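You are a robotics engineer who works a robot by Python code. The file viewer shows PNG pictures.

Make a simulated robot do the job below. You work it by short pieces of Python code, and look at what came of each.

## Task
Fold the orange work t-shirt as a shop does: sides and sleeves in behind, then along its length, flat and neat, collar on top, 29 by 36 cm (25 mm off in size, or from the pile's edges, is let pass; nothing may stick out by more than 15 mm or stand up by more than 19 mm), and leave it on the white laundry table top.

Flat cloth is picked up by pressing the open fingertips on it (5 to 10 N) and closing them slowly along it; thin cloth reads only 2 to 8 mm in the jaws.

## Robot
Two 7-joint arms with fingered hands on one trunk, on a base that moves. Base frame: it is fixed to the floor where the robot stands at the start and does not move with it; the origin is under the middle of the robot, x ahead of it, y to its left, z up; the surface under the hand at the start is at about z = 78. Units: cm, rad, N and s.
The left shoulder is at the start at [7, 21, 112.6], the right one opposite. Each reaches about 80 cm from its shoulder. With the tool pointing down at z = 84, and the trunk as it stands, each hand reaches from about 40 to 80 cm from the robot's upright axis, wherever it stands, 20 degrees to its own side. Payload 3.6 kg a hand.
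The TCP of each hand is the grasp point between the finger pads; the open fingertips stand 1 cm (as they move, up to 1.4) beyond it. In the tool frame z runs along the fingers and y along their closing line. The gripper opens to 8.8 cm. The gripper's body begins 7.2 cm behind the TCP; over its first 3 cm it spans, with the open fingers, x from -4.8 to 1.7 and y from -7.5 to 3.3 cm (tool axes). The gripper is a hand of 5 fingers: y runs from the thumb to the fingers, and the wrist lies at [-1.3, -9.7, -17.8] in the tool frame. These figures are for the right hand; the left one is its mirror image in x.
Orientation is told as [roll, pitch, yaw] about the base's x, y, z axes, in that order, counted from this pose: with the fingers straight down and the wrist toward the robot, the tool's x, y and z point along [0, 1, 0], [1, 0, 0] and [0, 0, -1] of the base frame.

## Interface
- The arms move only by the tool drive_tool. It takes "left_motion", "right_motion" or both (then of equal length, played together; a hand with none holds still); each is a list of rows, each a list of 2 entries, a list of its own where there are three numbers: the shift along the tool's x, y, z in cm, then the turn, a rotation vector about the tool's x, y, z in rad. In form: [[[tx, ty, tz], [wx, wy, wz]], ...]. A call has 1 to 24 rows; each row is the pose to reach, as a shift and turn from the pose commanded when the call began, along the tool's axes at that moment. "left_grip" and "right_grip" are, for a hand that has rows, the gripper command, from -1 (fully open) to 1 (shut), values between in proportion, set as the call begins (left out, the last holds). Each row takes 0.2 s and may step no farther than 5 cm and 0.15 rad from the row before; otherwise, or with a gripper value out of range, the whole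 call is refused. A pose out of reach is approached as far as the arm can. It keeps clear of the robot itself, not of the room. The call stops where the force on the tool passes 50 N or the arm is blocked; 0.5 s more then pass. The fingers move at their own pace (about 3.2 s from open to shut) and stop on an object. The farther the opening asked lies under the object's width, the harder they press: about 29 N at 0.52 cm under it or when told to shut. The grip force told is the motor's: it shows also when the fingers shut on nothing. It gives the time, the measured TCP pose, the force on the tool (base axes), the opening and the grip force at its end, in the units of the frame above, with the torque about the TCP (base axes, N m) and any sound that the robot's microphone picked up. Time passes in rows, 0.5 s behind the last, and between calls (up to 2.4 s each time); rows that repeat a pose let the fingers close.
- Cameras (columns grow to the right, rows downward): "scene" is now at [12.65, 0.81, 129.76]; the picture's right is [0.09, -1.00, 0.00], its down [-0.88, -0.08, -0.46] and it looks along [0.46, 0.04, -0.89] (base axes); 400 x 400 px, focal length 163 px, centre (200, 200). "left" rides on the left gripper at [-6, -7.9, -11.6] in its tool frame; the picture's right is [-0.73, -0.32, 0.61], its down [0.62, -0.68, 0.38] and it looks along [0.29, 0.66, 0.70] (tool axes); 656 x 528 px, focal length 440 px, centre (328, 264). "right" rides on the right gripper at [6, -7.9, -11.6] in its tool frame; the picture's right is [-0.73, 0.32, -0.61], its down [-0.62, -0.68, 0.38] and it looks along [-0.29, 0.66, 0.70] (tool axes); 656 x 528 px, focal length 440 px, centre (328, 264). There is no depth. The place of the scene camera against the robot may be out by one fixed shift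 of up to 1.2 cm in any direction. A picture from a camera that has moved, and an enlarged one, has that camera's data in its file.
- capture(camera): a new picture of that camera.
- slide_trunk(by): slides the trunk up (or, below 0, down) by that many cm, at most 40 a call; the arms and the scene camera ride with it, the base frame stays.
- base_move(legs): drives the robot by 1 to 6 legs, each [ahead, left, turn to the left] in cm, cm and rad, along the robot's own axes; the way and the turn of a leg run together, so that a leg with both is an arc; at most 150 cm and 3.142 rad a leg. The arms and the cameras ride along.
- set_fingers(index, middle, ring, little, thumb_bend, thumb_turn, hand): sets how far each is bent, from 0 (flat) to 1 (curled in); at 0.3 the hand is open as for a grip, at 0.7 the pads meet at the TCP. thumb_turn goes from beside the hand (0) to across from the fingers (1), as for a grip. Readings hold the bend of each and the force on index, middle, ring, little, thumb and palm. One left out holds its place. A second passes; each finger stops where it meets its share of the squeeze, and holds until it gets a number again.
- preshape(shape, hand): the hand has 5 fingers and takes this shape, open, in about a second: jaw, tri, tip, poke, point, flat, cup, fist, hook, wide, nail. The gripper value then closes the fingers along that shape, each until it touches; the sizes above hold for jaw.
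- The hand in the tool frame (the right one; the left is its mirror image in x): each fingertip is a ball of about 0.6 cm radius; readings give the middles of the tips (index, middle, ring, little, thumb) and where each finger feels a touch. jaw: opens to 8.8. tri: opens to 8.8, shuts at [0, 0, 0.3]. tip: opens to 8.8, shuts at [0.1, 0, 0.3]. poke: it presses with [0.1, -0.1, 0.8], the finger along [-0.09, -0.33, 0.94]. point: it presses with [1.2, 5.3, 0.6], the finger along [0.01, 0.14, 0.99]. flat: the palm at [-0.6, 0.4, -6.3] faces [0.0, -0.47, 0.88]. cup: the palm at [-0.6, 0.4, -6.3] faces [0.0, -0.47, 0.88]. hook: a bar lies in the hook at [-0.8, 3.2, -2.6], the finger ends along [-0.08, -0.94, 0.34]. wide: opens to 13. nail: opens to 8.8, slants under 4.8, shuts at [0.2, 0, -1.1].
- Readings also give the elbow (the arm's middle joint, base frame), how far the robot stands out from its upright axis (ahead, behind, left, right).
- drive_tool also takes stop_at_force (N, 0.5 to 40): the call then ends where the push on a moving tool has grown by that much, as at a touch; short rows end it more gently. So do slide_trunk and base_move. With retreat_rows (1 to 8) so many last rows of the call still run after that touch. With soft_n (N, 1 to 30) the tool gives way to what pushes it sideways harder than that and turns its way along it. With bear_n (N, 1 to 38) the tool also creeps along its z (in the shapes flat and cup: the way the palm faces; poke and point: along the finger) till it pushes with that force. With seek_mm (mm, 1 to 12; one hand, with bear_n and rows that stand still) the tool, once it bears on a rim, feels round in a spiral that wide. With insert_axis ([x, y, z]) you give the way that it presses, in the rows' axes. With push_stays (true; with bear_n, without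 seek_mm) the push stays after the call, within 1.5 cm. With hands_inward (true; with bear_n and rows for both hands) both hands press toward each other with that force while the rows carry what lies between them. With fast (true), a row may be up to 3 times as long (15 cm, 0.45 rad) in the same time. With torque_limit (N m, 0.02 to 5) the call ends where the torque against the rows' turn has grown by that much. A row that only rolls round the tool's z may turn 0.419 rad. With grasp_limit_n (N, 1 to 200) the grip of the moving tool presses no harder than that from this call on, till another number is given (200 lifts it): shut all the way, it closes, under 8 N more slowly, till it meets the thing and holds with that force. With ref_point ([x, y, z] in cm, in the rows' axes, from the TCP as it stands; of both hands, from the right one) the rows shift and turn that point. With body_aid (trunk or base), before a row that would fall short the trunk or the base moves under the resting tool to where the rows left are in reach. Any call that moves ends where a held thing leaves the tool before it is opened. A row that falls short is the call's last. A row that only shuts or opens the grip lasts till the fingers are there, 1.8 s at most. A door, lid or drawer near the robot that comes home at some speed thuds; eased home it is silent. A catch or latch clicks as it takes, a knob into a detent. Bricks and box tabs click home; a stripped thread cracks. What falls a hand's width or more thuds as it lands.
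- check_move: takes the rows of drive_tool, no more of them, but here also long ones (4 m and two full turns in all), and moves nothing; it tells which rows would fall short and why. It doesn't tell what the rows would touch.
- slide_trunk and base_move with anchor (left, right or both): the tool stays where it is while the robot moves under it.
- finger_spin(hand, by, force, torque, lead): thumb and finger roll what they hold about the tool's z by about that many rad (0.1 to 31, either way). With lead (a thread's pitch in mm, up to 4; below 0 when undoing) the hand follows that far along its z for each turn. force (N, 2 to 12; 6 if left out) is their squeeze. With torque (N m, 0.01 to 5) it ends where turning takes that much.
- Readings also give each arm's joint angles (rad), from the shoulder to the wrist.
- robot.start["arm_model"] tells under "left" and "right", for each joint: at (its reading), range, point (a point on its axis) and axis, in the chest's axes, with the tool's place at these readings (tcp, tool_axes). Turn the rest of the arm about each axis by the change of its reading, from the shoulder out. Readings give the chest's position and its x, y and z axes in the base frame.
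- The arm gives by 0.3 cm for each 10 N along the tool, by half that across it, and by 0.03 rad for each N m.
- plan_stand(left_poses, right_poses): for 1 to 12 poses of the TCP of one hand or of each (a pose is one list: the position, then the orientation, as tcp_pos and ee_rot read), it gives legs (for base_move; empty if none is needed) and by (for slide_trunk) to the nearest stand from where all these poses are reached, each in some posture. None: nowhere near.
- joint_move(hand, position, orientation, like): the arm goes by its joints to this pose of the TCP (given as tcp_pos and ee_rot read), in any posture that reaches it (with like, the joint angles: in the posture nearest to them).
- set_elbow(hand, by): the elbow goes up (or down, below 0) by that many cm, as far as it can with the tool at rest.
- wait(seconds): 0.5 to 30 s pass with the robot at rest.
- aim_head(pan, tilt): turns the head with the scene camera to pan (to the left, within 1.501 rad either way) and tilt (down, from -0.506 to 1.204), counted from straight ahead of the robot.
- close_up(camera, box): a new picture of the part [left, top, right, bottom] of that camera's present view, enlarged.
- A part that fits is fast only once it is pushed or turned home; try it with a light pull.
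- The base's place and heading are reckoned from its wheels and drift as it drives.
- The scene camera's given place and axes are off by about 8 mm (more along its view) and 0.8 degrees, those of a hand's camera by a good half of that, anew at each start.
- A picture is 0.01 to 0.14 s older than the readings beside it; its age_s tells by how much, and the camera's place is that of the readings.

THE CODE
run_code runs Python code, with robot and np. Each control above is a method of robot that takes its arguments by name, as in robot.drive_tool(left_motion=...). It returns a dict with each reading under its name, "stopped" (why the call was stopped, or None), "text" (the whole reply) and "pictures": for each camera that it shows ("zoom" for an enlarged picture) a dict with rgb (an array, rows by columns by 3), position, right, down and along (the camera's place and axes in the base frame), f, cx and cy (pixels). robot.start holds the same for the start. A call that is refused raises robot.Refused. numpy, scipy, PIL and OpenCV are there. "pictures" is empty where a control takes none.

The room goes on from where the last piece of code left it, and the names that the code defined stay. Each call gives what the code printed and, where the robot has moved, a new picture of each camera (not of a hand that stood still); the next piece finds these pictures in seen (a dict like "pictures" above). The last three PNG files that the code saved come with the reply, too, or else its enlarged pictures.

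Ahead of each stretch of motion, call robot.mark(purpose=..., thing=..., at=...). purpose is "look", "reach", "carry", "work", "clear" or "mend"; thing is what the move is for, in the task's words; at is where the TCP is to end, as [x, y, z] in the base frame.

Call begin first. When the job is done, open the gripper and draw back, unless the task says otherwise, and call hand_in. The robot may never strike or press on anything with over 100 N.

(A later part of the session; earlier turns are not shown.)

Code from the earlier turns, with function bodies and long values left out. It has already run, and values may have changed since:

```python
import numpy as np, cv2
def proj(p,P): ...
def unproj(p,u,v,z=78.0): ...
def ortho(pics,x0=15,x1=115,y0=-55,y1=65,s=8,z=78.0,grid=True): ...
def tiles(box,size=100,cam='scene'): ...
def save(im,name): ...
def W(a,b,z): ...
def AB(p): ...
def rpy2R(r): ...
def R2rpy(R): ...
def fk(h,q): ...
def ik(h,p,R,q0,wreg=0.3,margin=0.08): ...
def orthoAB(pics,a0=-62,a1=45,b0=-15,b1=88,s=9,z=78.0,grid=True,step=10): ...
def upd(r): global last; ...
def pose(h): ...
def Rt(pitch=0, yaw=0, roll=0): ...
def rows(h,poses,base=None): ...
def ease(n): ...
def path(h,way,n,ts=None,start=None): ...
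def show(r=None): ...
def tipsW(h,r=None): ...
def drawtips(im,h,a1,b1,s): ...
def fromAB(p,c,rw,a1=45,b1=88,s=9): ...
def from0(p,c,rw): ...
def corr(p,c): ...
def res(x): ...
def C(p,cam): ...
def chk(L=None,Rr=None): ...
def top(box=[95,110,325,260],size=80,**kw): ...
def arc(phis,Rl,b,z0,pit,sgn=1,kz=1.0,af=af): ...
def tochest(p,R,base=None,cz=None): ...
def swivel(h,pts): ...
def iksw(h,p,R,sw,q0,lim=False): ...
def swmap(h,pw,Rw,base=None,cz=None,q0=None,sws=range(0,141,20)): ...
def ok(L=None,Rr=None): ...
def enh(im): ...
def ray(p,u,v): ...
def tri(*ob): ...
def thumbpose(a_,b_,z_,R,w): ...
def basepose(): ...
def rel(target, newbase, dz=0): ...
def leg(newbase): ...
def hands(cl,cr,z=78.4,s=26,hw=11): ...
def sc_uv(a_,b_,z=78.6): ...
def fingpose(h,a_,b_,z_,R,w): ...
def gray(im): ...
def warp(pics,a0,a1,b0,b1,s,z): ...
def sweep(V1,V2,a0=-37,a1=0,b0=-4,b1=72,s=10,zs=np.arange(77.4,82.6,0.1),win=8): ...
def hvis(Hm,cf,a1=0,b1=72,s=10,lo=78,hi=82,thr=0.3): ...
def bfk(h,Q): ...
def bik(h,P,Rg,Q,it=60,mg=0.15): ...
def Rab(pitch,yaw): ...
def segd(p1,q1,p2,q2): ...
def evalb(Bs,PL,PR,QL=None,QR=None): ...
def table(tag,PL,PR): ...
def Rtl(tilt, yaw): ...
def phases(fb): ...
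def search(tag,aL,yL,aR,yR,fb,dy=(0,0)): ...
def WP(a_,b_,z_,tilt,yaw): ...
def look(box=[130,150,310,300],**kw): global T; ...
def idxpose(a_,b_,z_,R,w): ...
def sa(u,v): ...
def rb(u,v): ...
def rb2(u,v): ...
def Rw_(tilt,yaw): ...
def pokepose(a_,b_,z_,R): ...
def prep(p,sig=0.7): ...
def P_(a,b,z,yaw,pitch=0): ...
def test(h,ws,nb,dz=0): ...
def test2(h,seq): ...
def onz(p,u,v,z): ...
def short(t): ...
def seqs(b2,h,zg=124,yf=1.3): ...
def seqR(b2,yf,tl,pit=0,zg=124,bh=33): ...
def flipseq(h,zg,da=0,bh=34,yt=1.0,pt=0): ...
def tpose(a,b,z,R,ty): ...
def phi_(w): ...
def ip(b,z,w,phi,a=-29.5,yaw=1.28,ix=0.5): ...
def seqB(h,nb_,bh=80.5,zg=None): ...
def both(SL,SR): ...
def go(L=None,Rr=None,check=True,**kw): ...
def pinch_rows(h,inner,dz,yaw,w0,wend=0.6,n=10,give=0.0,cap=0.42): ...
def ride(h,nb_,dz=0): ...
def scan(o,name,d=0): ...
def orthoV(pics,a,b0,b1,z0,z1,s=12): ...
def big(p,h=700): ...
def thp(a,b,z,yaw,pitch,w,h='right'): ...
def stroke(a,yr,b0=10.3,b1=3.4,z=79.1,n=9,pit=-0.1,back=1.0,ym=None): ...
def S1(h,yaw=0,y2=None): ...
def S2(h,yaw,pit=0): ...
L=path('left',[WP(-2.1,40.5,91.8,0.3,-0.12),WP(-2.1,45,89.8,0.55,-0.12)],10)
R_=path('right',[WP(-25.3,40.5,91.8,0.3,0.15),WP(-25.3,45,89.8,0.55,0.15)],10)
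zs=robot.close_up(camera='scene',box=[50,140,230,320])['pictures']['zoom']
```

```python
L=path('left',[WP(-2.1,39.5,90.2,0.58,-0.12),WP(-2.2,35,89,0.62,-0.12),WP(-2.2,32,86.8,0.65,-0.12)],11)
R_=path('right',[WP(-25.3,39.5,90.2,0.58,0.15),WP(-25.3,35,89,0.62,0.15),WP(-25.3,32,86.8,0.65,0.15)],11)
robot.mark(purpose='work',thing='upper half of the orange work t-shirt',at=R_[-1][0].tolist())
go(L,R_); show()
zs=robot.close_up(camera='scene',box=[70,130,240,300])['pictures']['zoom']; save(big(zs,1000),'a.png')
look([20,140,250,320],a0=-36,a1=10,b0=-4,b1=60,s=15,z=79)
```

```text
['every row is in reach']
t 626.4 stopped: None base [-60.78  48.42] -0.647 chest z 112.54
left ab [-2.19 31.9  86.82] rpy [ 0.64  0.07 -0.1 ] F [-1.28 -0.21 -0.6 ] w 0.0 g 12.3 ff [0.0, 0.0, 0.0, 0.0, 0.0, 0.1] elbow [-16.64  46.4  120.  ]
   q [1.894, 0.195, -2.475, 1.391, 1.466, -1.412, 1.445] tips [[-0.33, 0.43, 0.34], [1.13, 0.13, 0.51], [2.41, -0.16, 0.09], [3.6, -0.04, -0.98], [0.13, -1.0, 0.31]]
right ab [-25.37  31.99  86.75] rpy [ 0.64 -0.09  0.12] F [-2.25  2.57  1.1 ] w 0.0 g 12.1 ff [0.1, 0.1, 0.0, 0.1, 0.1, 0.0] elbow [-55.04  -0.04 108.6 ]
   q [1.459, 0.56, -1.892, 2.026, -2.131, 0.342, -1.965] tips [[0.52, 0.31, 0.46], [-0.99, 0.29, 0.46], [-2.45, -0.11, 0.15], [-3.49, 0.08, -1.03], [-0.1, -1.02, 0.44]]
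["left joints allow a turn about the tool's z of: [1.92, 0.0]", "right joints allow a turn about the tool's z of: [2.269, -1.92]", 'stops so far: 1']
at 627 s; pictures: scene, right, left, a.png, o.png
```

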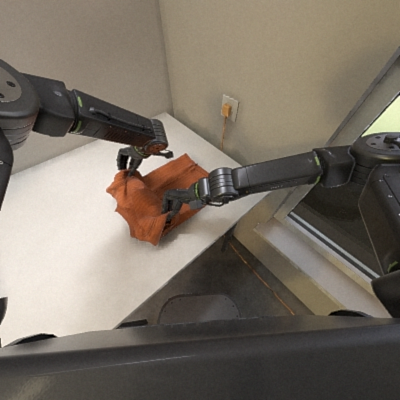

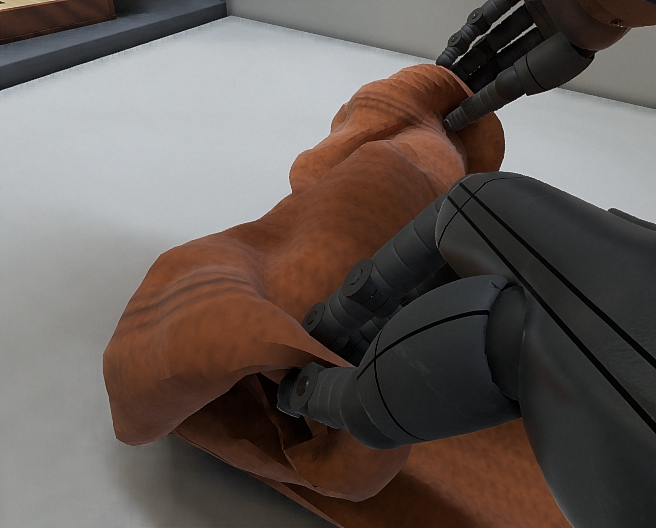

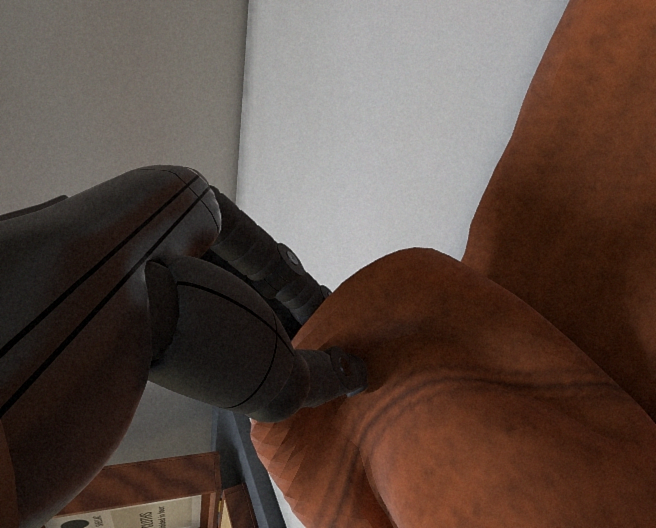

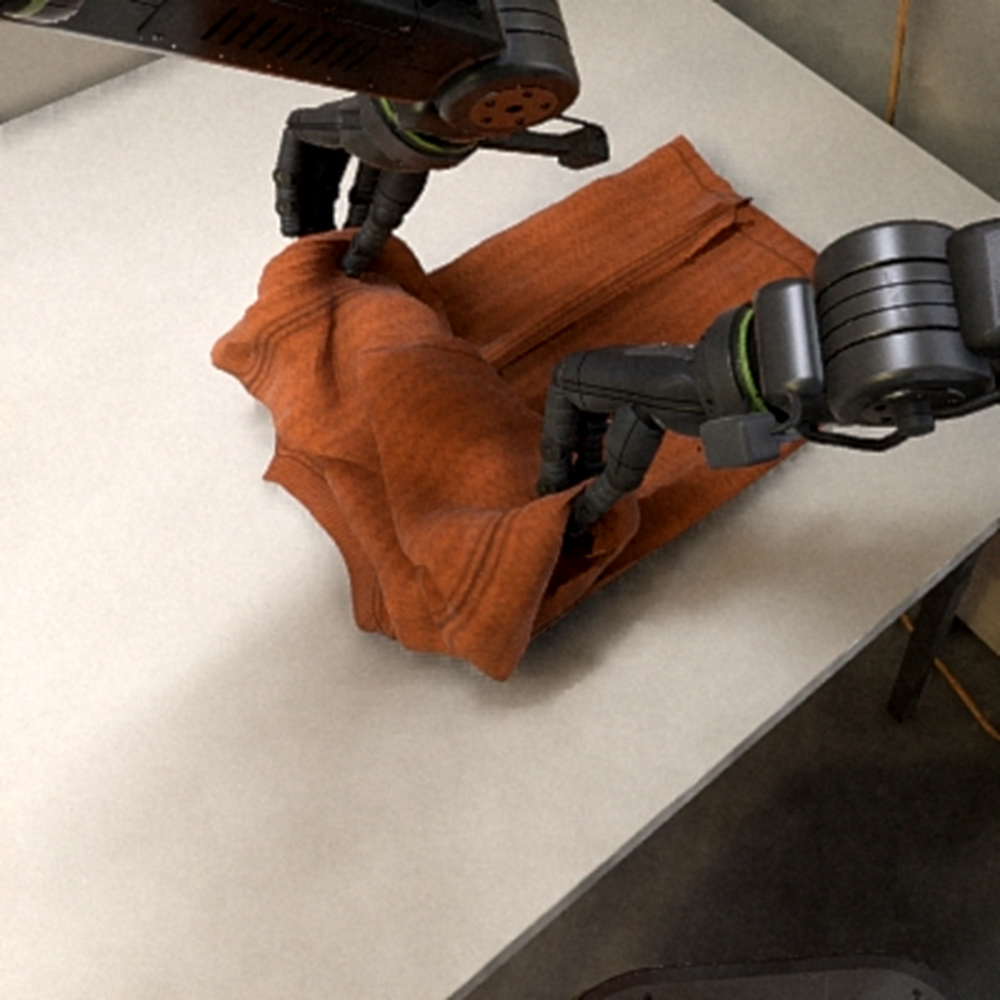

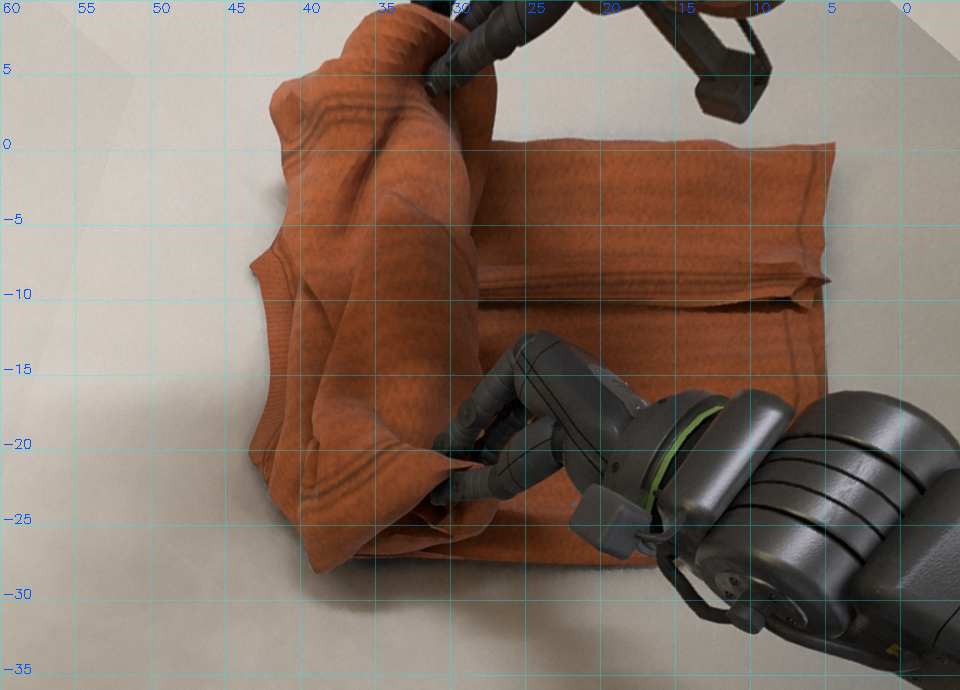

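```python
zr=robot.close_up(camera='right',box=[90,340,400,528])['pictures']['zoom']
save(np.clip(big(zr,800)*1.2,0,255).astype(np.uint8),'a.png')
pr_=C(robot.capture(camera='right')['pictures']['right'],'right')
for z in (78.5,79,79.5): print(onz(pr_,175,432,z),onz(pr_,340,520,z),onz(pr_,130,445,z+2))
print(AB(pr_['position']))
```

```text
[-26.7  38.2  78.5] [-26.65  29.62  78.5 ] [-28.65  38.53  80.5 ]
[-26.87  37.97  79.  ] [-26.82  29.6   79.  ] [-28.78  38.27  81.  ]
[-27.03  37.74  79.5 ] [-26.99  29.58  79.5 ] [-28.91  38.01  81.5 ]
[-33.48  28.78  98.92]
at 628 s; pictures: a.png
```

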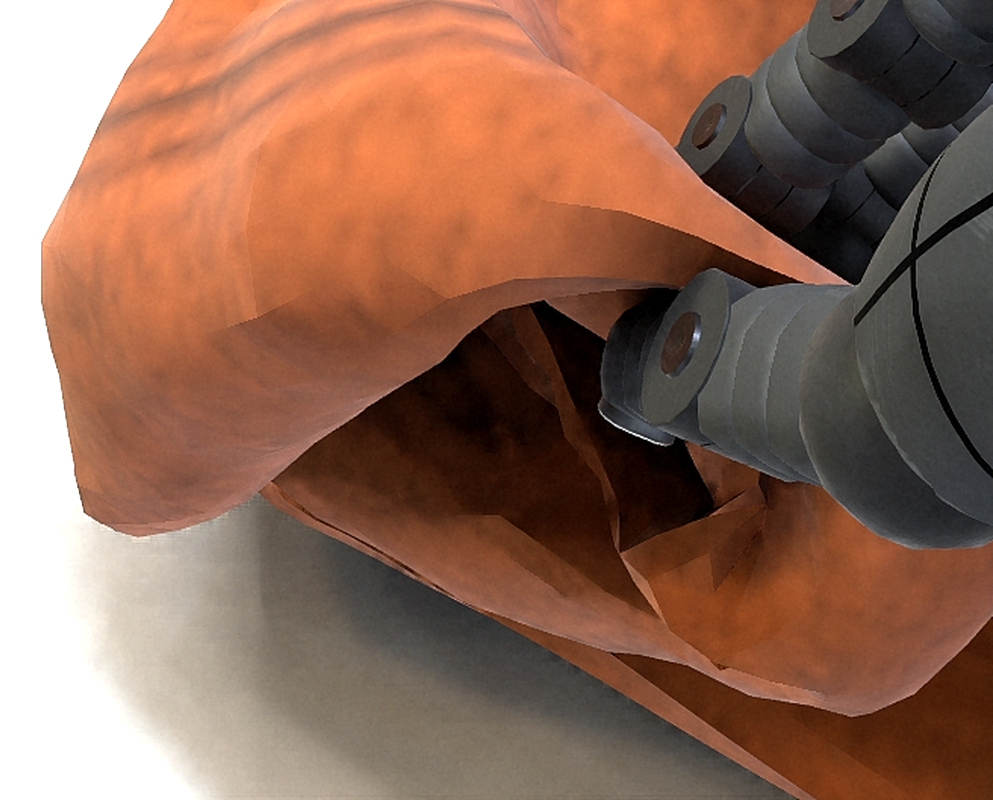

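```python
L=path('left',[WP(-2.4,32.8,84.3,0.62,-0.12)],5)
R_=path('right',[WP(-25.1,33,84.3,0.62,0.15)],5)
go(L,R_); show()
pl,pr=pose('left'),pose('right')
L=[pl]*6+path('left',[WP(-1.5,31.5,88,0.5,-0.12),WP(0,35,91,0.1,-0.15)],9)
R_=[pr]*6+path('right',[WP(-26,31.7,88,0.5,0.15),WP(-27,34,91,0.1,0.15)],9)
robot.mark(purpose='reach',thing='shoulders of the orange work t-shirt',at=R_[-1][0].tolist())
go(L,R_,left_grip=1-5.6/4.4,right_grip=1-5.6/4.4); show()
zs=robot.close_up(camera='scene',box=[70,130,240,300])['pictures']['zoom']; save(big(zs,1000),'a.png')
look([20,140,250,320],a0=-36,a1=10,b0=-4,b1=60,s=15,z=80)
```

```text
['every row is in reach']
t 628.9 stopped: None base [-60.78  48.42] -0.647 chest z 112.54
left ab [-2.38 32.89 84.35] rpy [ 0.62  0.07 -0.09] F [-0.28 -0.76 -0.3 ] w 0.0 g 12.2 ff [0.0, 0.0, 0.0, 0.0, 0.0, 0.0] elbow [-16.11  46.89 118.9 ]
   q [1.857, 0.218, -2.485, 1.422, 1.424, -1.377, 1.513] tips [[-0.33, 0.43, 0.34], [1.13, 0.13, 0.51], [2.41, -0.16, 0.09], [3.6, -0.04, -0.98], [0.13, -1.0, 0.31]]
right ab [-25.1   33.08  84.36] rpy [ 0.62 -0.09  0.12] F [-2.55  1.91  1.5 ] w 0.0 g 12.2 ff [0.0, 0.0, 0.1, 0.1, 0.0, 0.0] elbow [-54.36   0.78 106.1 ]
   q [1.367, 0.524, -1.859, 1.993, -2.239, 0.391, -1.934] tips [[0.52, 0.31, 0.46], [-0.99, 0.29, 0.46], [-2.45, -0.11, 0.15], [-3.49, 0.08, -1.03], [-0.1, -1.02, 0.44]]
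["left joints allow a turn about the tool's z of: [1.92, -0.175]", "right joints allow a turn about the tool's z of: [2.269, -2.094]", 'stops so far: 1']
['every row is in reach']
t 633.8 stopped: None base [-60.78  48.42] -0.647 chest z 112.64
left ab [-0.02 34.98 90.93] rpy [ 0.1   0.02 -0.15] F [ 0.12 -0.08 -0.4 ] w 5.4 g 0.0 ff [0.0, 0.1, 0.1, 0.1, 0.0, 0.0] elbow [-13.28  62.16 121.7 ]
   q [2.03, 0.726, -2.313, 1.808, 1.129, -1.168, 1.663] tips [[-0.54, 3.4, 0.33], [0.94, 3.41, 0.42], [2.21, 3.41, -0.1], [3.64, 3.64, -0.98], [0.04, -3.53, 0.16]]
right ab [-26.99  34.06  90.92] rpy [ 0.09 -0.02  0.15] F [-0.58  1.02  0.4 ] w 5.37 g 0.1 ff [0.1, 0.0, 0.1, 0.1, 0.0, 0.1] elbow [-48.51   3.99 115.7 ]
   q [1.698, 0.314, -1.833, 2.224, -2.267, 1.014, -1.74] tips [[0.54, 3.41, 0.3], [-0.86, 3.42, 0.22], [-2.32, 3.31, -0.02], [-3.48, 3.33, -0.98], [0.01, -3.42, 0.16]]
["left joints allow a turn about the tool's z of: [2.269, -0.873]", "right joints allow a turn about the tool's z of: [1.745, -0.524]", 'stops so far: 1']
at 634 s; pictures: scene, right, left, a.png, o.png
```

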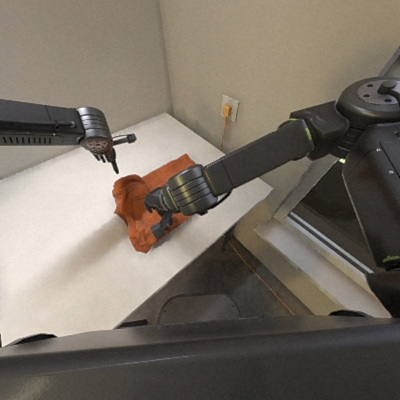

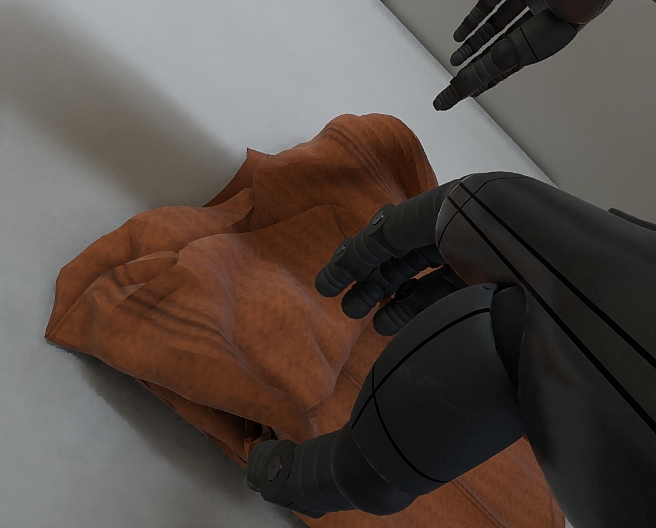

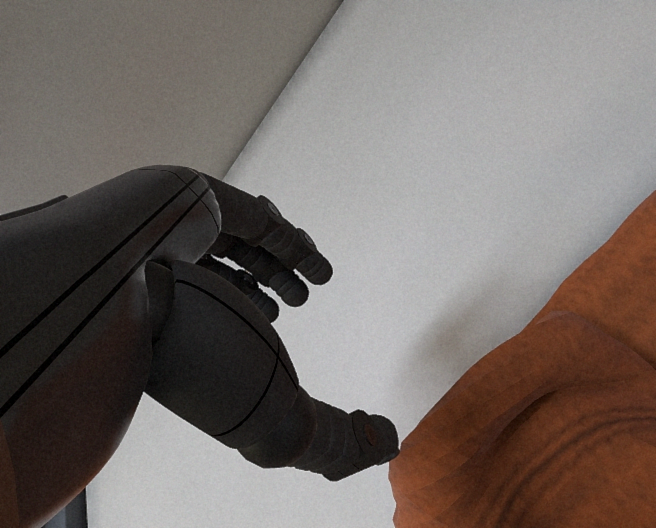

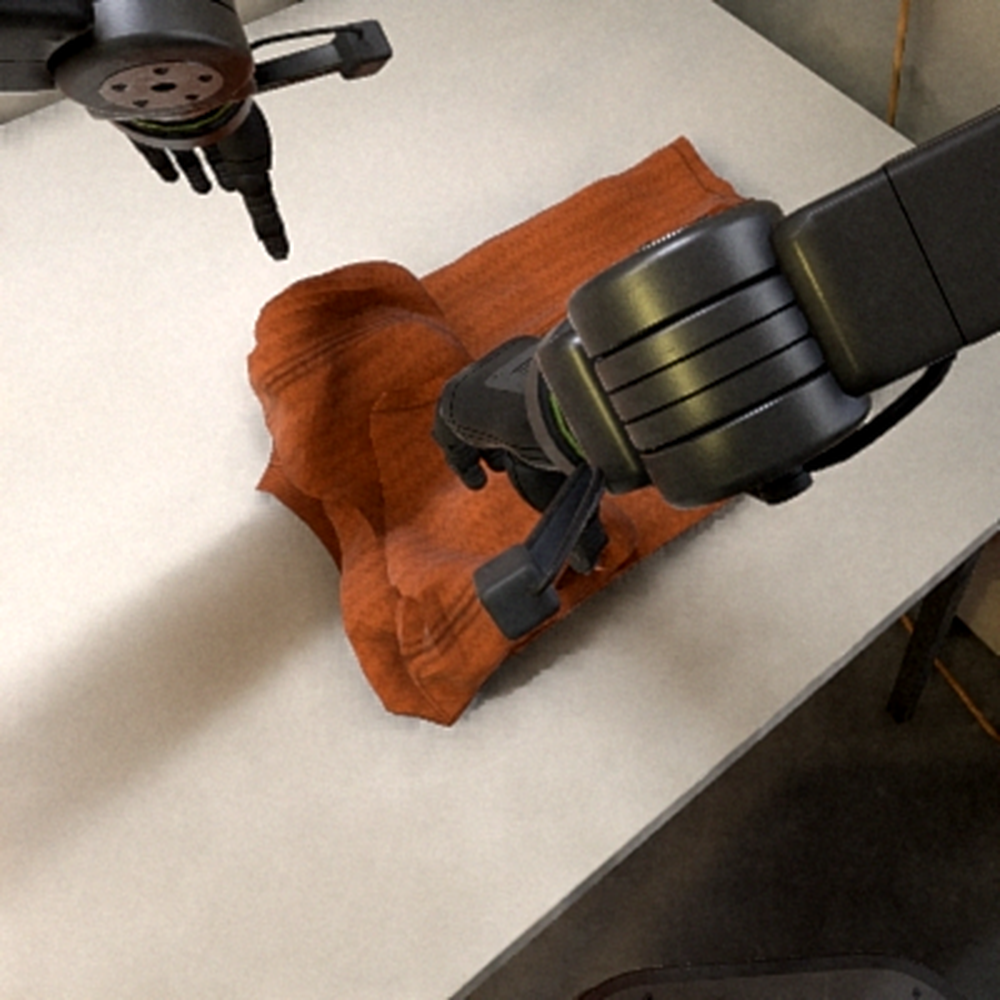

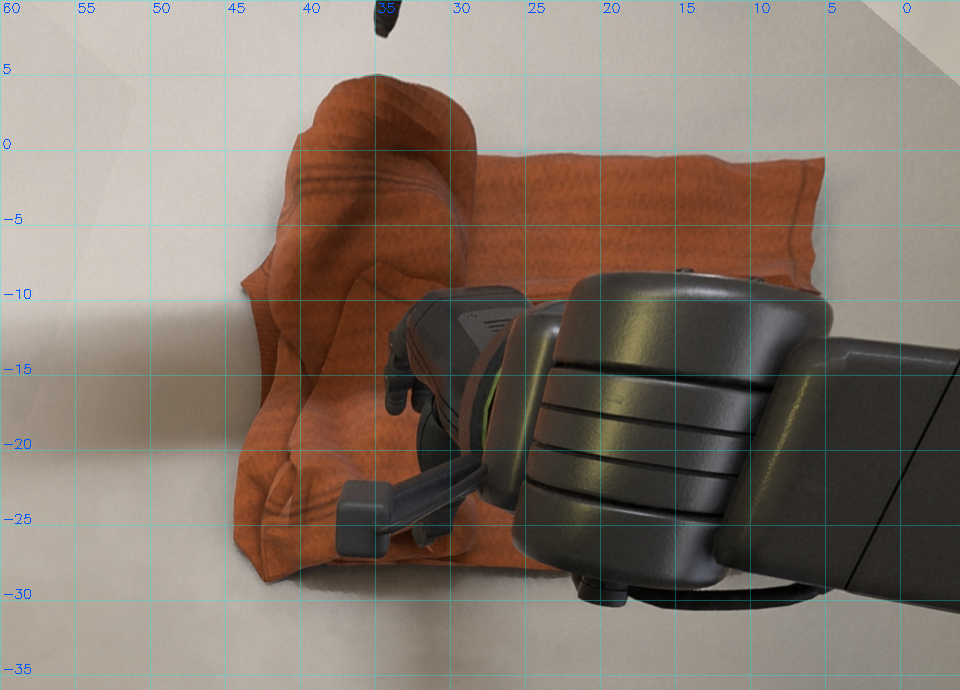

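```python
for yl in (-1.0,-0.8,-0.6):
  for yr in (-0.4,-0.2,0):
    L=path('left',[P_(0,42,91,-0.5),P_(-0.5,47,86,yl)],10)
    R_=path('right',[P_(-27.3,39,89,(yr+0.15)/2),P_(-27.5,42,85,yr)],10)
    if ok(L,R_): break
  else: continue
  break
print(yl,yr)
robot.mark(purpose='reach',thing='shoulders of the orange work t-shirt',at=L[-1][0].tolist())
go(L,R_,left_grip=1-4.2/4.4,right_grip=1-4.2/4.4); show()
save(np.hstack([enh(robot.capture(camera=h)['pictures'][h]['rgb']) for h in ('left','right')]),'a.png')
hands((-3,42),(-26,42),z=79,s=30,hw=9.5)
```

```text
['every row is in reach']
-1.0 -0.4
['every row is in reach']
t 637.0 stopped: None base [-60.78  48.42] -0.647 chest z 112.57
left ab [-0.54 47.03 86.05] rpy [ 0. -0. -1.] F [ 0.26 -0.36 -0.6 ] w 4.22 g 0.1 ff [0.0, 0.0, 0.0, 0.0, 0.1, 0.0] elbow [-18.62  80.23 112.9 ]
   q [1.815, 1.407, -2.122, 1.925, 1.319, -0.635, 0.278] tips [[-0.5, 2.78, 0.28], [0.9, 2.67, 0.28], [2.3, 2.74, 0.01], [3.68, 2.91, -0.98], [-0.02, -2.86, 0.22]]
right ab [-27.6  42.   85. ] rpy [-0.    0.01 -0.39] F [-0.56  0.92  0.2 ] w 4.16 g 0.1 ff [0.1, 0.1, 0.0, 0.0, 0.0, 0.1] elbow [-38.92  18.86 116.9 ]
   q [1.763, -0.272, -1.984, 2.025, -2.183, 1.412, -0.937] tips [[0.44, 2.76, 0.31], [-0.94, 2.66, 0.42], [-2.29, 2.72, 0.02], [-3.64, 2.85, -1.0], [0.0, -2.79, 0.22]]
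["left joints allow a turn about the tool's z of: [1.571, -1.92]", "right joints allow a turn about the tool's z of: [0.175, -1.745]", 'stops so far: 1']
at 637 s; pictures: scene, right, left, a.png, h.png
```

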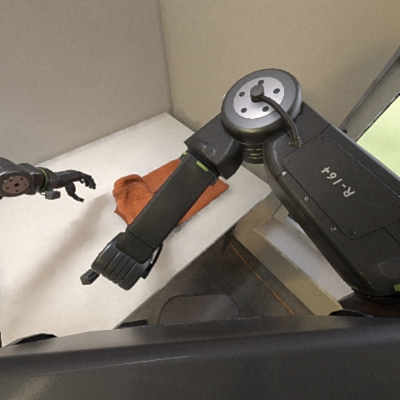

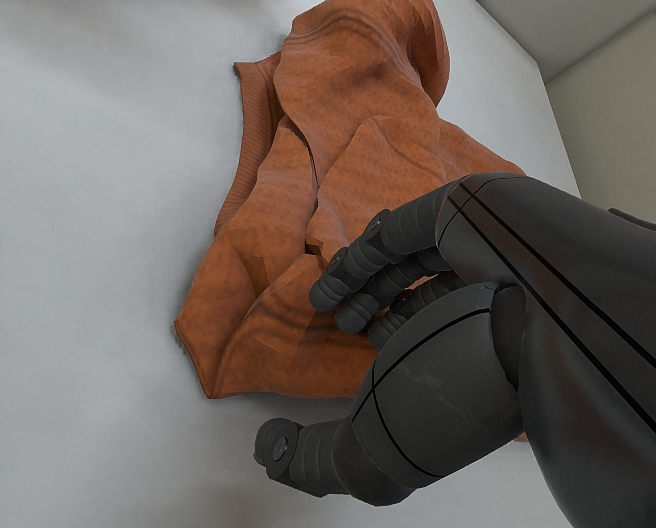

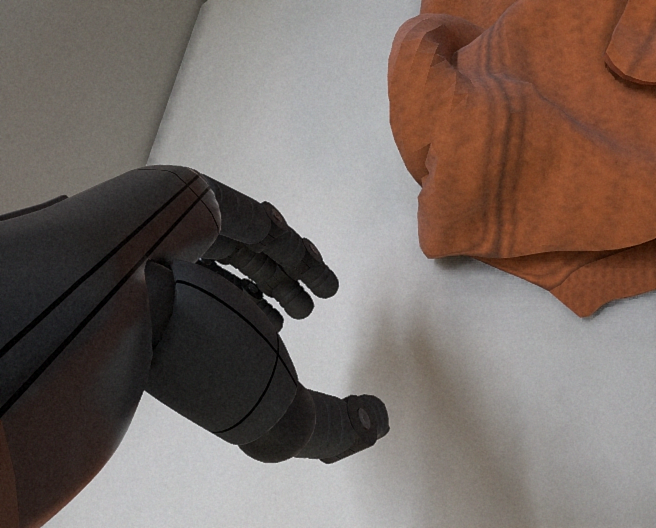

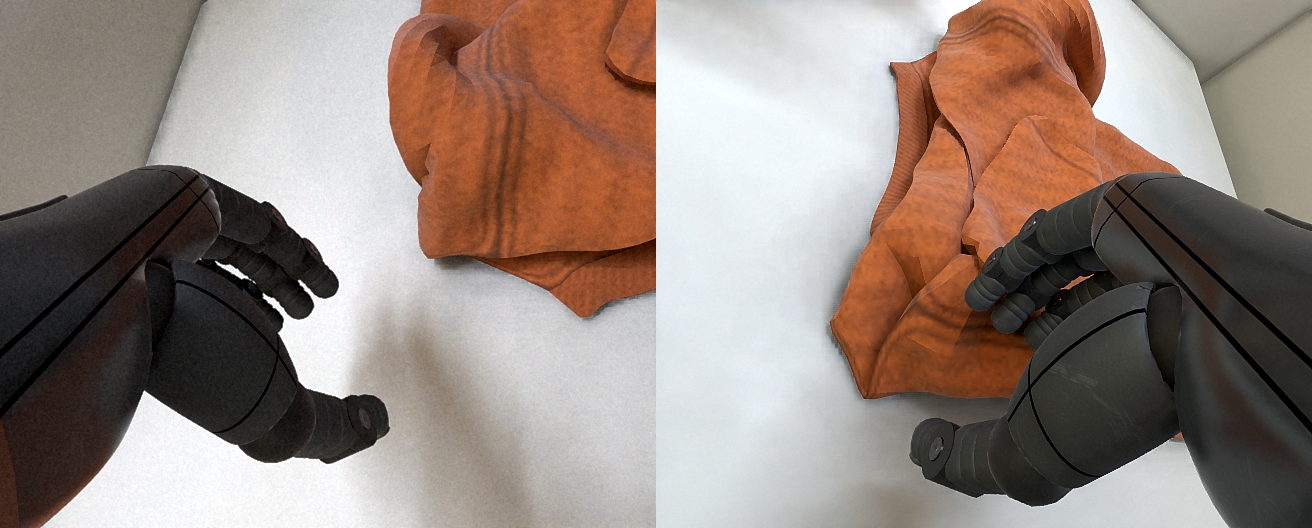

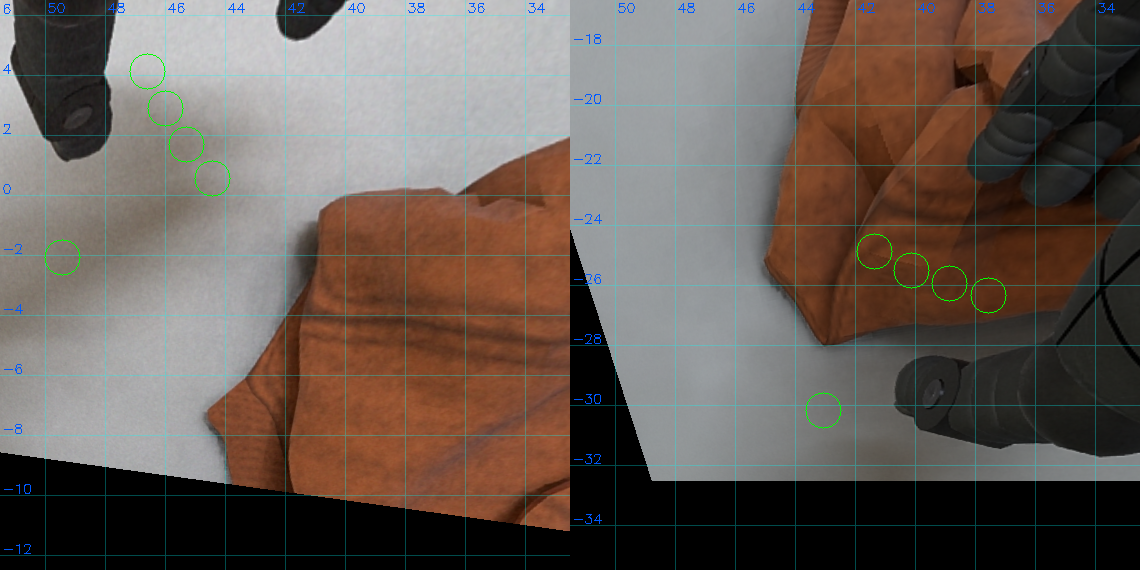

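```python
zl=robot.close_up(camera='left',box=[370,100,630,330])['pictures']['zoom']
zr=robot.close_up(camera='right',box=[220,0,460,150])['pictures']['zoom']
zs=robot.close_up(camera='scene',box=[100,165,165,230])['pictures']['zoom']
save(big(zl,950),'a.png'); save(np.hstack([big(zr,700),big(zs,700)]),'b.png')
zl_,zr_,zs_=C(zl,'left'),C(zr,'right'),C(zs,'scene')
print(AB(zl_['position']),AB(zr_['position']),AB(zs_['position']))
```

```text
[-10.07  50.74  97.94] [-31.94  50.33  96.69] [-50.2   39.48 129.95]
at 637 s; pictures: a.png, b.png
```

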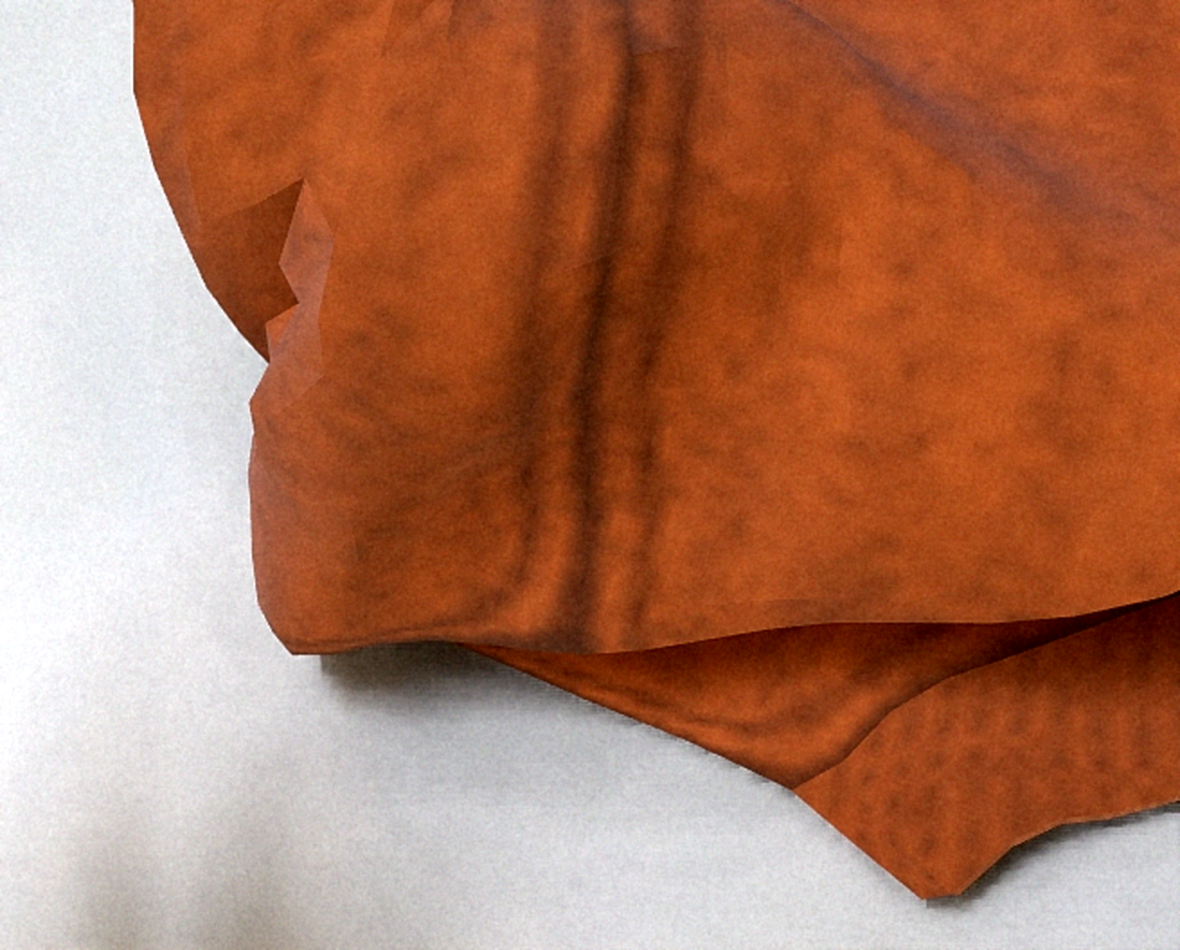

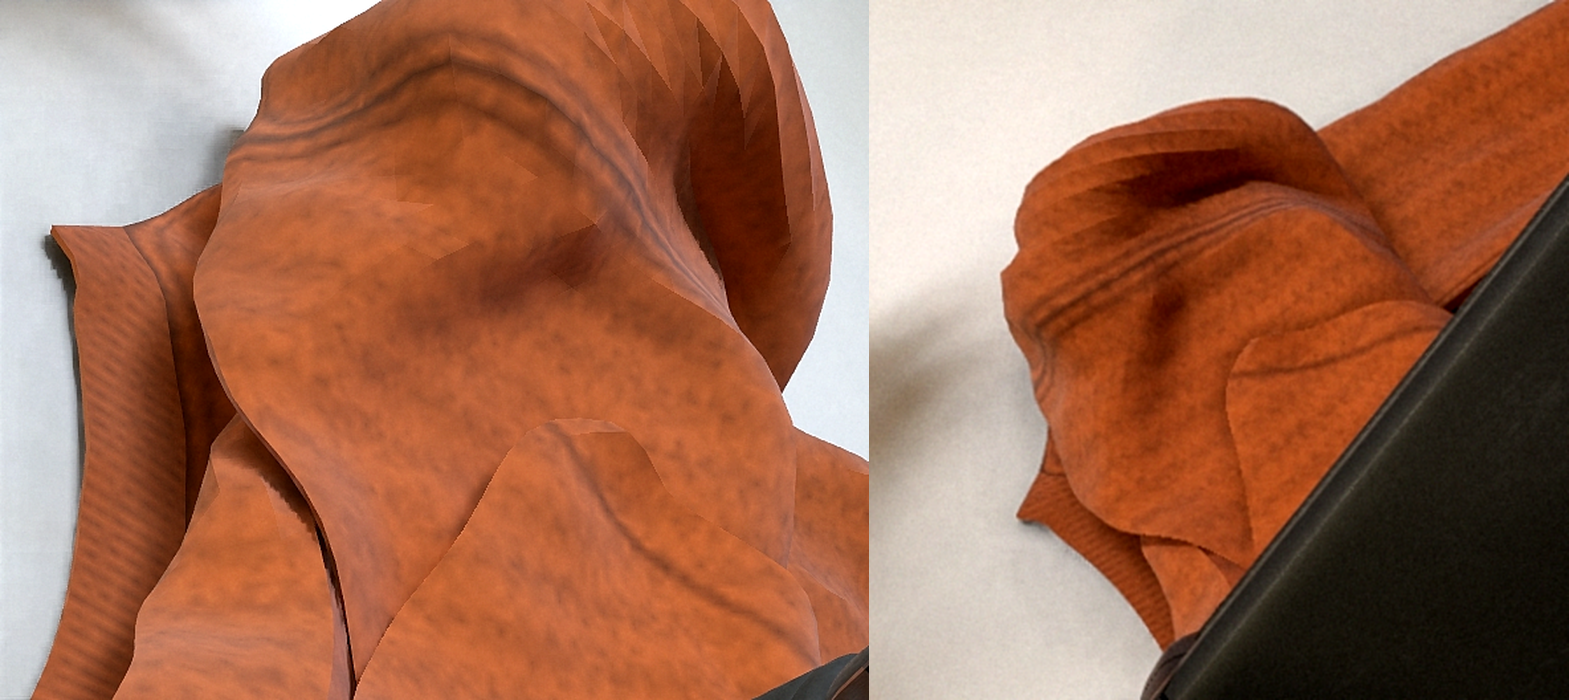

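```python
k1=950/528;k2=700/528;k3=1.75
print('corner',tri((zl_,285/k1,645/k1),(zr_,266/k2,70/k2)),tri((zl_,285/k1,645/k1),(zs_,(1003-869)/k3,272/k3)))
print('seam end',tri((zl_,590/k1,652/k1),(zr_,232/k2,155/k2)))
print('collar tip',tri((zl_,928/k1,897/k1),(zr_,52/k2,228/k2),(zs_,(1017-869)/k3,517/k3)))
pl_=C(robot.capture(camera='left')['pictures']['left'],'left'); pr_=C(robot.capture(camera='right')['pictures']['right'],'right')
Hm,cf=sweep([pl_],[pr_,zr_],a0=-16,a1=6,b0=26,b1=48,s=16,zs=np.arange(77.6,89,0.15),win=9)
im=cv2.applyColorMap(np.clip((Hm-78)/9*255,0,255).astype(np.uint8),cv2.COLORMAP_TURBO)[...,::-1].copy(); im[cf<0.3]=40
im=cv2.resize(im,None,fx=2.5,fy=2.5,interpolation=0)
for r_ in range(16,Hm.shape[0]-5,16):
    for c_ in range(16,Hm.shape[1]-10,16):
        if cf[r_,c_]>0.3: cv2.putText(im,'%.1f'%(Hm[r_,c_]-78),(int(c_*2.5)-12,int(r_*2.5)+4),0,0.4,(255,255,255),1)
for b_ in range(26,48,2): cv2.putText(im,'|%d'%b_,(int((48-b_)*40),12),0,0.45,(255,255,0),1)
for a_ in range(-14,6,2): cv2.putText(im,'%d'%a_,(0,int((6-a_)*40)+4),0,0.45,(255,255,0),1)
save(im,'a.png')
```

```text
corner (array([-0.67, 41.  , 79.48]), [0.07, 0.07]) (array([-0.21, 40.51, 80.17]), [0.9, 0.9])
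seam end (array([-4.39, 41.77, 79.74]), [0.02, 0.02])
collar tip (array([-7.1 , 44.24, 78.08]), [0.03, 0.17, 0.18])
at 637 s; pictures: a.png
```

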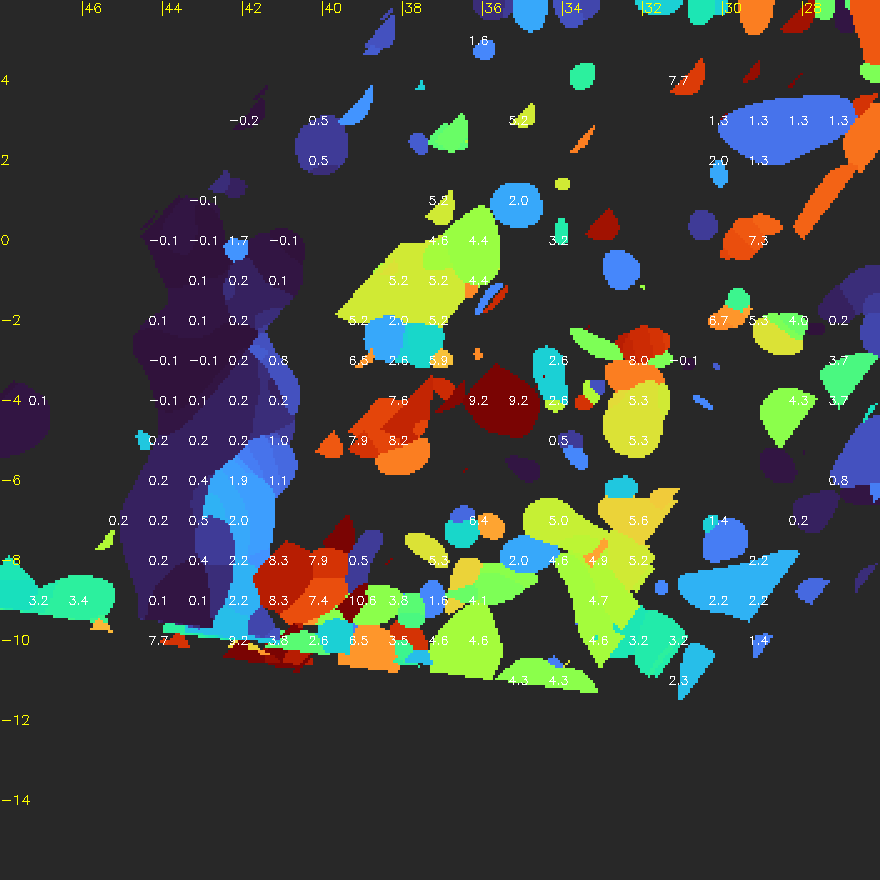

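```python
nb=basepose()
for dz in (0,5,10):
    for yr in (-0.55,-0.8,-1.0,-1.2):
        print('R',dz,yr,short(test2('right',[(P_(-26.5,42,84,yr,-0.07),nb,dz),(P_(-26.5,43.3,79.2,yr,-0.07),nb,dz),(P_(-26.5,42,88,yr,0),nb,dz),(P_(-26.5,30,97,yr,0),nb,dz),(P_(-26.5,17,92,yr,0.1),nb,0),(P_(-26.5,10,82,yr,0.3),nb,0)]))[:80])
for dz in (0,-6):
    for yl,pt in ((-1.3,0),(-1.3,0.2),(-1.5,0.2),(-1.5,0.4)):
        print('L',dz,yl,pt,short(test2('left',[(P_(-2.6,42,84,yl,-0.07),nb,0),(P_(-2.6,43,79.2,yl,-0.07),nb,0),(P_(-2,30,97,yl,0),nb,0),(P_(-2,17,92,yl,0),nb,dz),(P_(-2,9,82,yl,pt),nb,dz)]))[:80])
```

```text
R 0 -0.55  row 2 (row 2: joint 2, 6 at its end (1 is at the shoulder); short by 4.1 cm and
R 0 -0.8  row 1, 2, 3 (row 1: the arm would meet the robot's body; short by 0.8 cm and 0.
R 0 -1.0  row 1, 2, 3 (row 1: joint 2, 6 at its end (1 is at the shoulder); short by 1.0 
R 0 -1.2  row 1, 2, 3, 4 (row 1: the arm would meet the robot's body; short by 1.1 cm and
R 5 -0.55  row 1, 2, 3 (row 1: joint 2, 6 at its end (1 is at the shoulder); short by 0.9 
R 5 -0.8  row 1, 2, 3 (row 1: joint 2, 6 at its end (1 is at the shoulder); short by 3.1 
R 5 -1.0  row 1, 2, 3, 4 (row 1: joint 2, 6 at its end (1 is at the shoulder); short by 3
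R 5 -1.2  row 1, 2, 3, 4 (row 1: joint 2, 6 at its end (1 is at the shoulder); short by 4
R 10 -0.55  row 1, 2, 3 (row 1: joint 2, 6 at its end (1 is at the shoulder); short by 2.3 
R 10 -0.8  row 1, 2, 3 (row 1: joint 2, 6 at its end (1 is at the shoulder); short by 6.2 
R 10 -1.0  row 1, 2, 3, 4 (row 1: joint 2, 6 at its end (1 is at the shoulder); short by 7
R 10 -1.2  row 1, 2, 3, 4 (row 1: joint 2, 6 at its end (1 is at the shoulder); short by 8
L 0 -1.3 0 OK
L 0 -1.3 0.2  row 5 (row 5: the arm is stretched; short by 2.3 cm and 0.
L 0 -1.5 0.2  row 5 (row 5: the arm is stretched; short by 3.5 cm and 0.
L 0 -1.5 0.4  row 5 (row 5: the arm is stretched; short by 5.5 cm and 0.
L -6 -1.3 0 OK
L -6 -1.3 0.2  row 5 (row 5: the arm is stretched; short by 1.5 cm and 0.
L -6 -1.5 0.2  row 5 (row 5: the arm is stretched; short by 2.7 cm and 0.
L -6 -1.5 0.4  row 5 (row 5: the arm is stretched; short by 5.2 cm and 0.
at 637 s; pictures: scene
```

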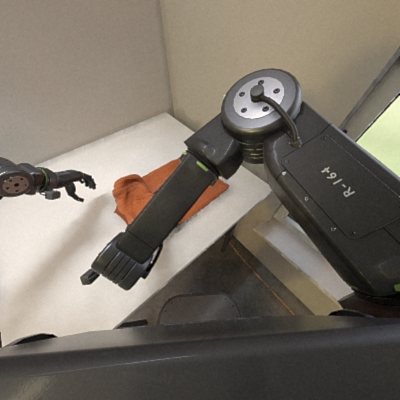

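```python
for nb in [(-62,56,-0.65),(-62,60,-0.65),(-65,56,-0.65),(-65,60,-0.65),(-62,60,-0.8),(-64,56,-0.5),(-66,58,-0.5),(-68,54,-0.5),(-62,65,-0.65)]:
    nb=np.array(nb,float); out=[]
    for yr in (-0.9,-1.1,-1.3):
        SL=[(P_(-2.6,42,85,-1.3,-0.07),nb,0),(P_(-2.6,43,79.2,-1.3,-0.07),nb,0),(P_(-2.3,42,88,-1.3,0),nb,0),(P_(-2,35,96,-1.3,0),nb,0)]
        SR=[(P_(-26.5,42,85,yr,-0.07),nb,0),(P_(-26.5,43.3,79.2,yr,-0.07),nb,0),(P_(-26.5,42,88,yr,0),nb,0),(P_(-26.5,35,96,yr,0),nb,0)]
        t=both(SL,SR); out.append('OK' if 'every row' in t[0] else t[0][:5]+short(t)[:22])
    print(nb,out)
for nb in [(-58.5,41,-0.5),(-58.5,43,-0.55),(-59,44,-0.65),(-58.5,42,-0.65)]:
    nb=np.array(nb,float); out=[]
    for pt in (0.15,0.3,0.45):
        SL=[(P_(-2,20,94,-1.3,0),nb,0),(P_(-2,13,89,-1.3,pt*0.7),nb,0),(P_(-2,9,82,-1.3,pt),nb,0)]
        SR=[(P_(-26.5,20,94,-1.2,0),nb,0),(P_(-26.5,13,89,-1.2,pt*0.7),nb,0),(P_(-26.5,9,82,-1.2,pt),nb,0)]
        t=both(SL,SR); out.append('OK' if 'every row' in t[0] else t[0][:5]+short(t)[:60])
    print(nb,out)
```

```text
[-62.    56.    -0.65] ['OK', 'right row 1, 2 (row 1: the ', 'right row 1, 2, 3 (row 1: t']
[-62.    60.    -0.65] ['OK', 'OK', 'right row 2 (row 2: the arm']
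[-65.    56.    -0.65] ['OK', 'right row 1, 2, 3 (row 1: t', 'right row 1, 2, 3 (row 1: t']
[-65.    60.    -0.65] ['OK', 'OK', 'right row 2 (row 2: the arm']
[-62.   60.   -0.8] ['OK', 'right row 2 (row 2: the arm', 'right row 1, 2, 3 (row 1: t']
[-64.   56.   -0.5] ['OK', 'OK', 'right row 2 (row 2: the arm']
[-66.   58.   -0.5] ['OK', 'OK', 'OK']
[-68.   54.   -0.5] ['OK', 'OK', 'right row 1, 2, 3 (row 1: t']
[-62.    65.    -0.65] ['OK', 'OK', 'OK']
[-58.5  41.   -0.5] ['OK', 'OK', 'left  row 3 (row 3: the arm is stretched; short by 3.1 cm and 0.']
[-58.5   43.    -0.55] ['OK', 'OK', 'left  row 3 (row 3: the arm is stretched; short by 3.6 cm and 0.']
[-59.    44.    -0.65] ['OK', 'OK', 'left  row 3 (row 3: the arm is stretched; short by 2.1 cm and 0.']
[-58.5   42.    -0.65] ['OK', 'OK', 'OK']
at 637 s; pictures: scene
```

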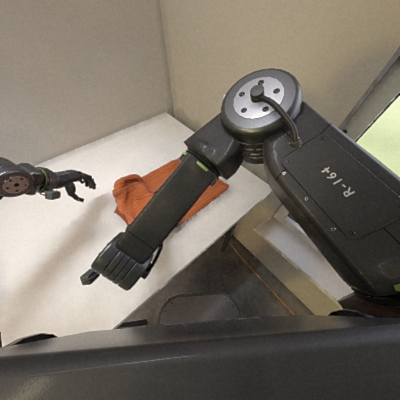

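```python
nbp=np.array([-65,57.5,-0.52]); nbe=np.array([-58.5,42,-0.55])
for pt in [(40,93),(36,96),(33,97.5),(29,97.5)]:
    print(pt,[short(both([(P_(-1,pt[0],pt[1]+1,-1.3,0),n_,0)],[(P_(-26.6,pt[0],pt[1],-1.15,0),n_,0)]))[:70] for n_ in (nbp,nbe)])
robot.mark(purpose='reach',thing='shoulders of the orange work t-shirt',at=W(-26.5,43,84).tolist())
upd(robot.base_move(legs=[leg(nbp)],anchor='both')); show()
L=path('left',[P_(-2.5,42,85,-1.3,-0.08)],8)
R_=path('right',[P_(-26.2,43.3,84,-1.12,-0.08)],8)
go(L,R_,left_grip=1-3.9/4.4,right_grip=1-3.9/4.4); show()
hands((-3,42),(-26,42),z=79.3,s=30,hw=9.5)
```

```text
(40, 93) ['OK', " row 1 (row 1: the arm would meet the robot's body; short by 5.8 cm an"]
(36, 96) ['OK', " row 1 (row 1: the arm would meet the robot's body; short by 6.1 cm an"]
(33, 97.5) ['OK', " row 1 (row 1: the arm would meet the robot's body; short by 1.3 cm an"]
(29, 97.5) ['OK', 'OK']
t 640.1 stopped: None base [-65.24  57.64] -0.523 chest z 112.67
left ab [-0.5  46.79 86.07] rpy [ 0. -0. -1.] F [ 0.16  0.23 -0.9 ] w 4.22 g 0.0 ff [0.0, 0.1, 0.0, 0.1, 0.1, 0.0] elbow [-18.7   79.51 114.1 ]
   q [1.691, 0.852, -2.03, 1.518, 1.501, -0.572, 0.265] tips [[-0.5, 2.78, 0.28], [0.9, 2.67, 0.28], [2.3, 2.74, 0.01], [3.68, 2.91, -0.98], [-0.02, -2.86, 0.22]]
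right ab [-27.53  41.84  85.02] rpy [-0.01  0.01 -0.4 ] F [-0.69  1.1   0.3 ] w 4.16 g 0.0 ff [0.0, 0.0, 0.0, 0.0, 0.0, 0.0] elbow [-43.49  20.74 118.8 ]
   q [1.819, 0.079, -2.112, 2.091, -2.255, 1.264, -1.028] tips [[0.44, 2.76, 0.31], [-0.94, 2.66, 0.42], [-2.29, 2.72, 0.02], [-3.64, 2.85, -1.0], [0.0, -2.79, 0.22]]
['stops so far: 1']
['every row is in reach']
t 642.3 stopped: None base [-65.24  57.64] -0.523 chest z 112.69
left ab [-2.52 41.97 85.02] rpy [-0.   -0.08 -1.3 ] F [ 0.64  0.41 -0.3 ] w 3.96 g 0.0 ff [0.0, 0.1, 0.0, 0.0, 0.0, 0.0] elbow [-18.23  77.25 111.3 ]
   q [1.548, 0.78, -1.876, 1.419, 1.791, -0.534, -0.265] tips [[-0.52, 2.55, 0.3], [0.94, 2.58, 0.29], [2.35, 2.62, 0.04], [3.61, 2.74, -1.04], [-0.01, -2.67, 0.17]]
right ab [-26.21  43.28  84.01] rpy [ 0.   -0.08 -1.12] F [-0.72  0.69  0.5 ] w 3.96 g 0.1 ff [0.0, 0.0, 0.0, 0.0, 0.0, 0.0] elbow [-40.15  32.34 120.7 ]
   q [1.916, -0.319, -2.203, 1.768, -1.744, 1.426, -0.468] tips [[0.47, 2.61, 0.26], [-0.86, 2.63, 0.33], [-2.32, 2.65, 0.04], [-3.66, 2.82, -1.09], [0.12, -2.61, 0.22]]
["left joints allow a turn about the tool's z of: [1.047, 0.0]", "right joints allow a turn about the tool's z of: [0.175, -2.618]", 'stops so far: 1']
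at 642 s; pictures: scene, right, left, h.png
```

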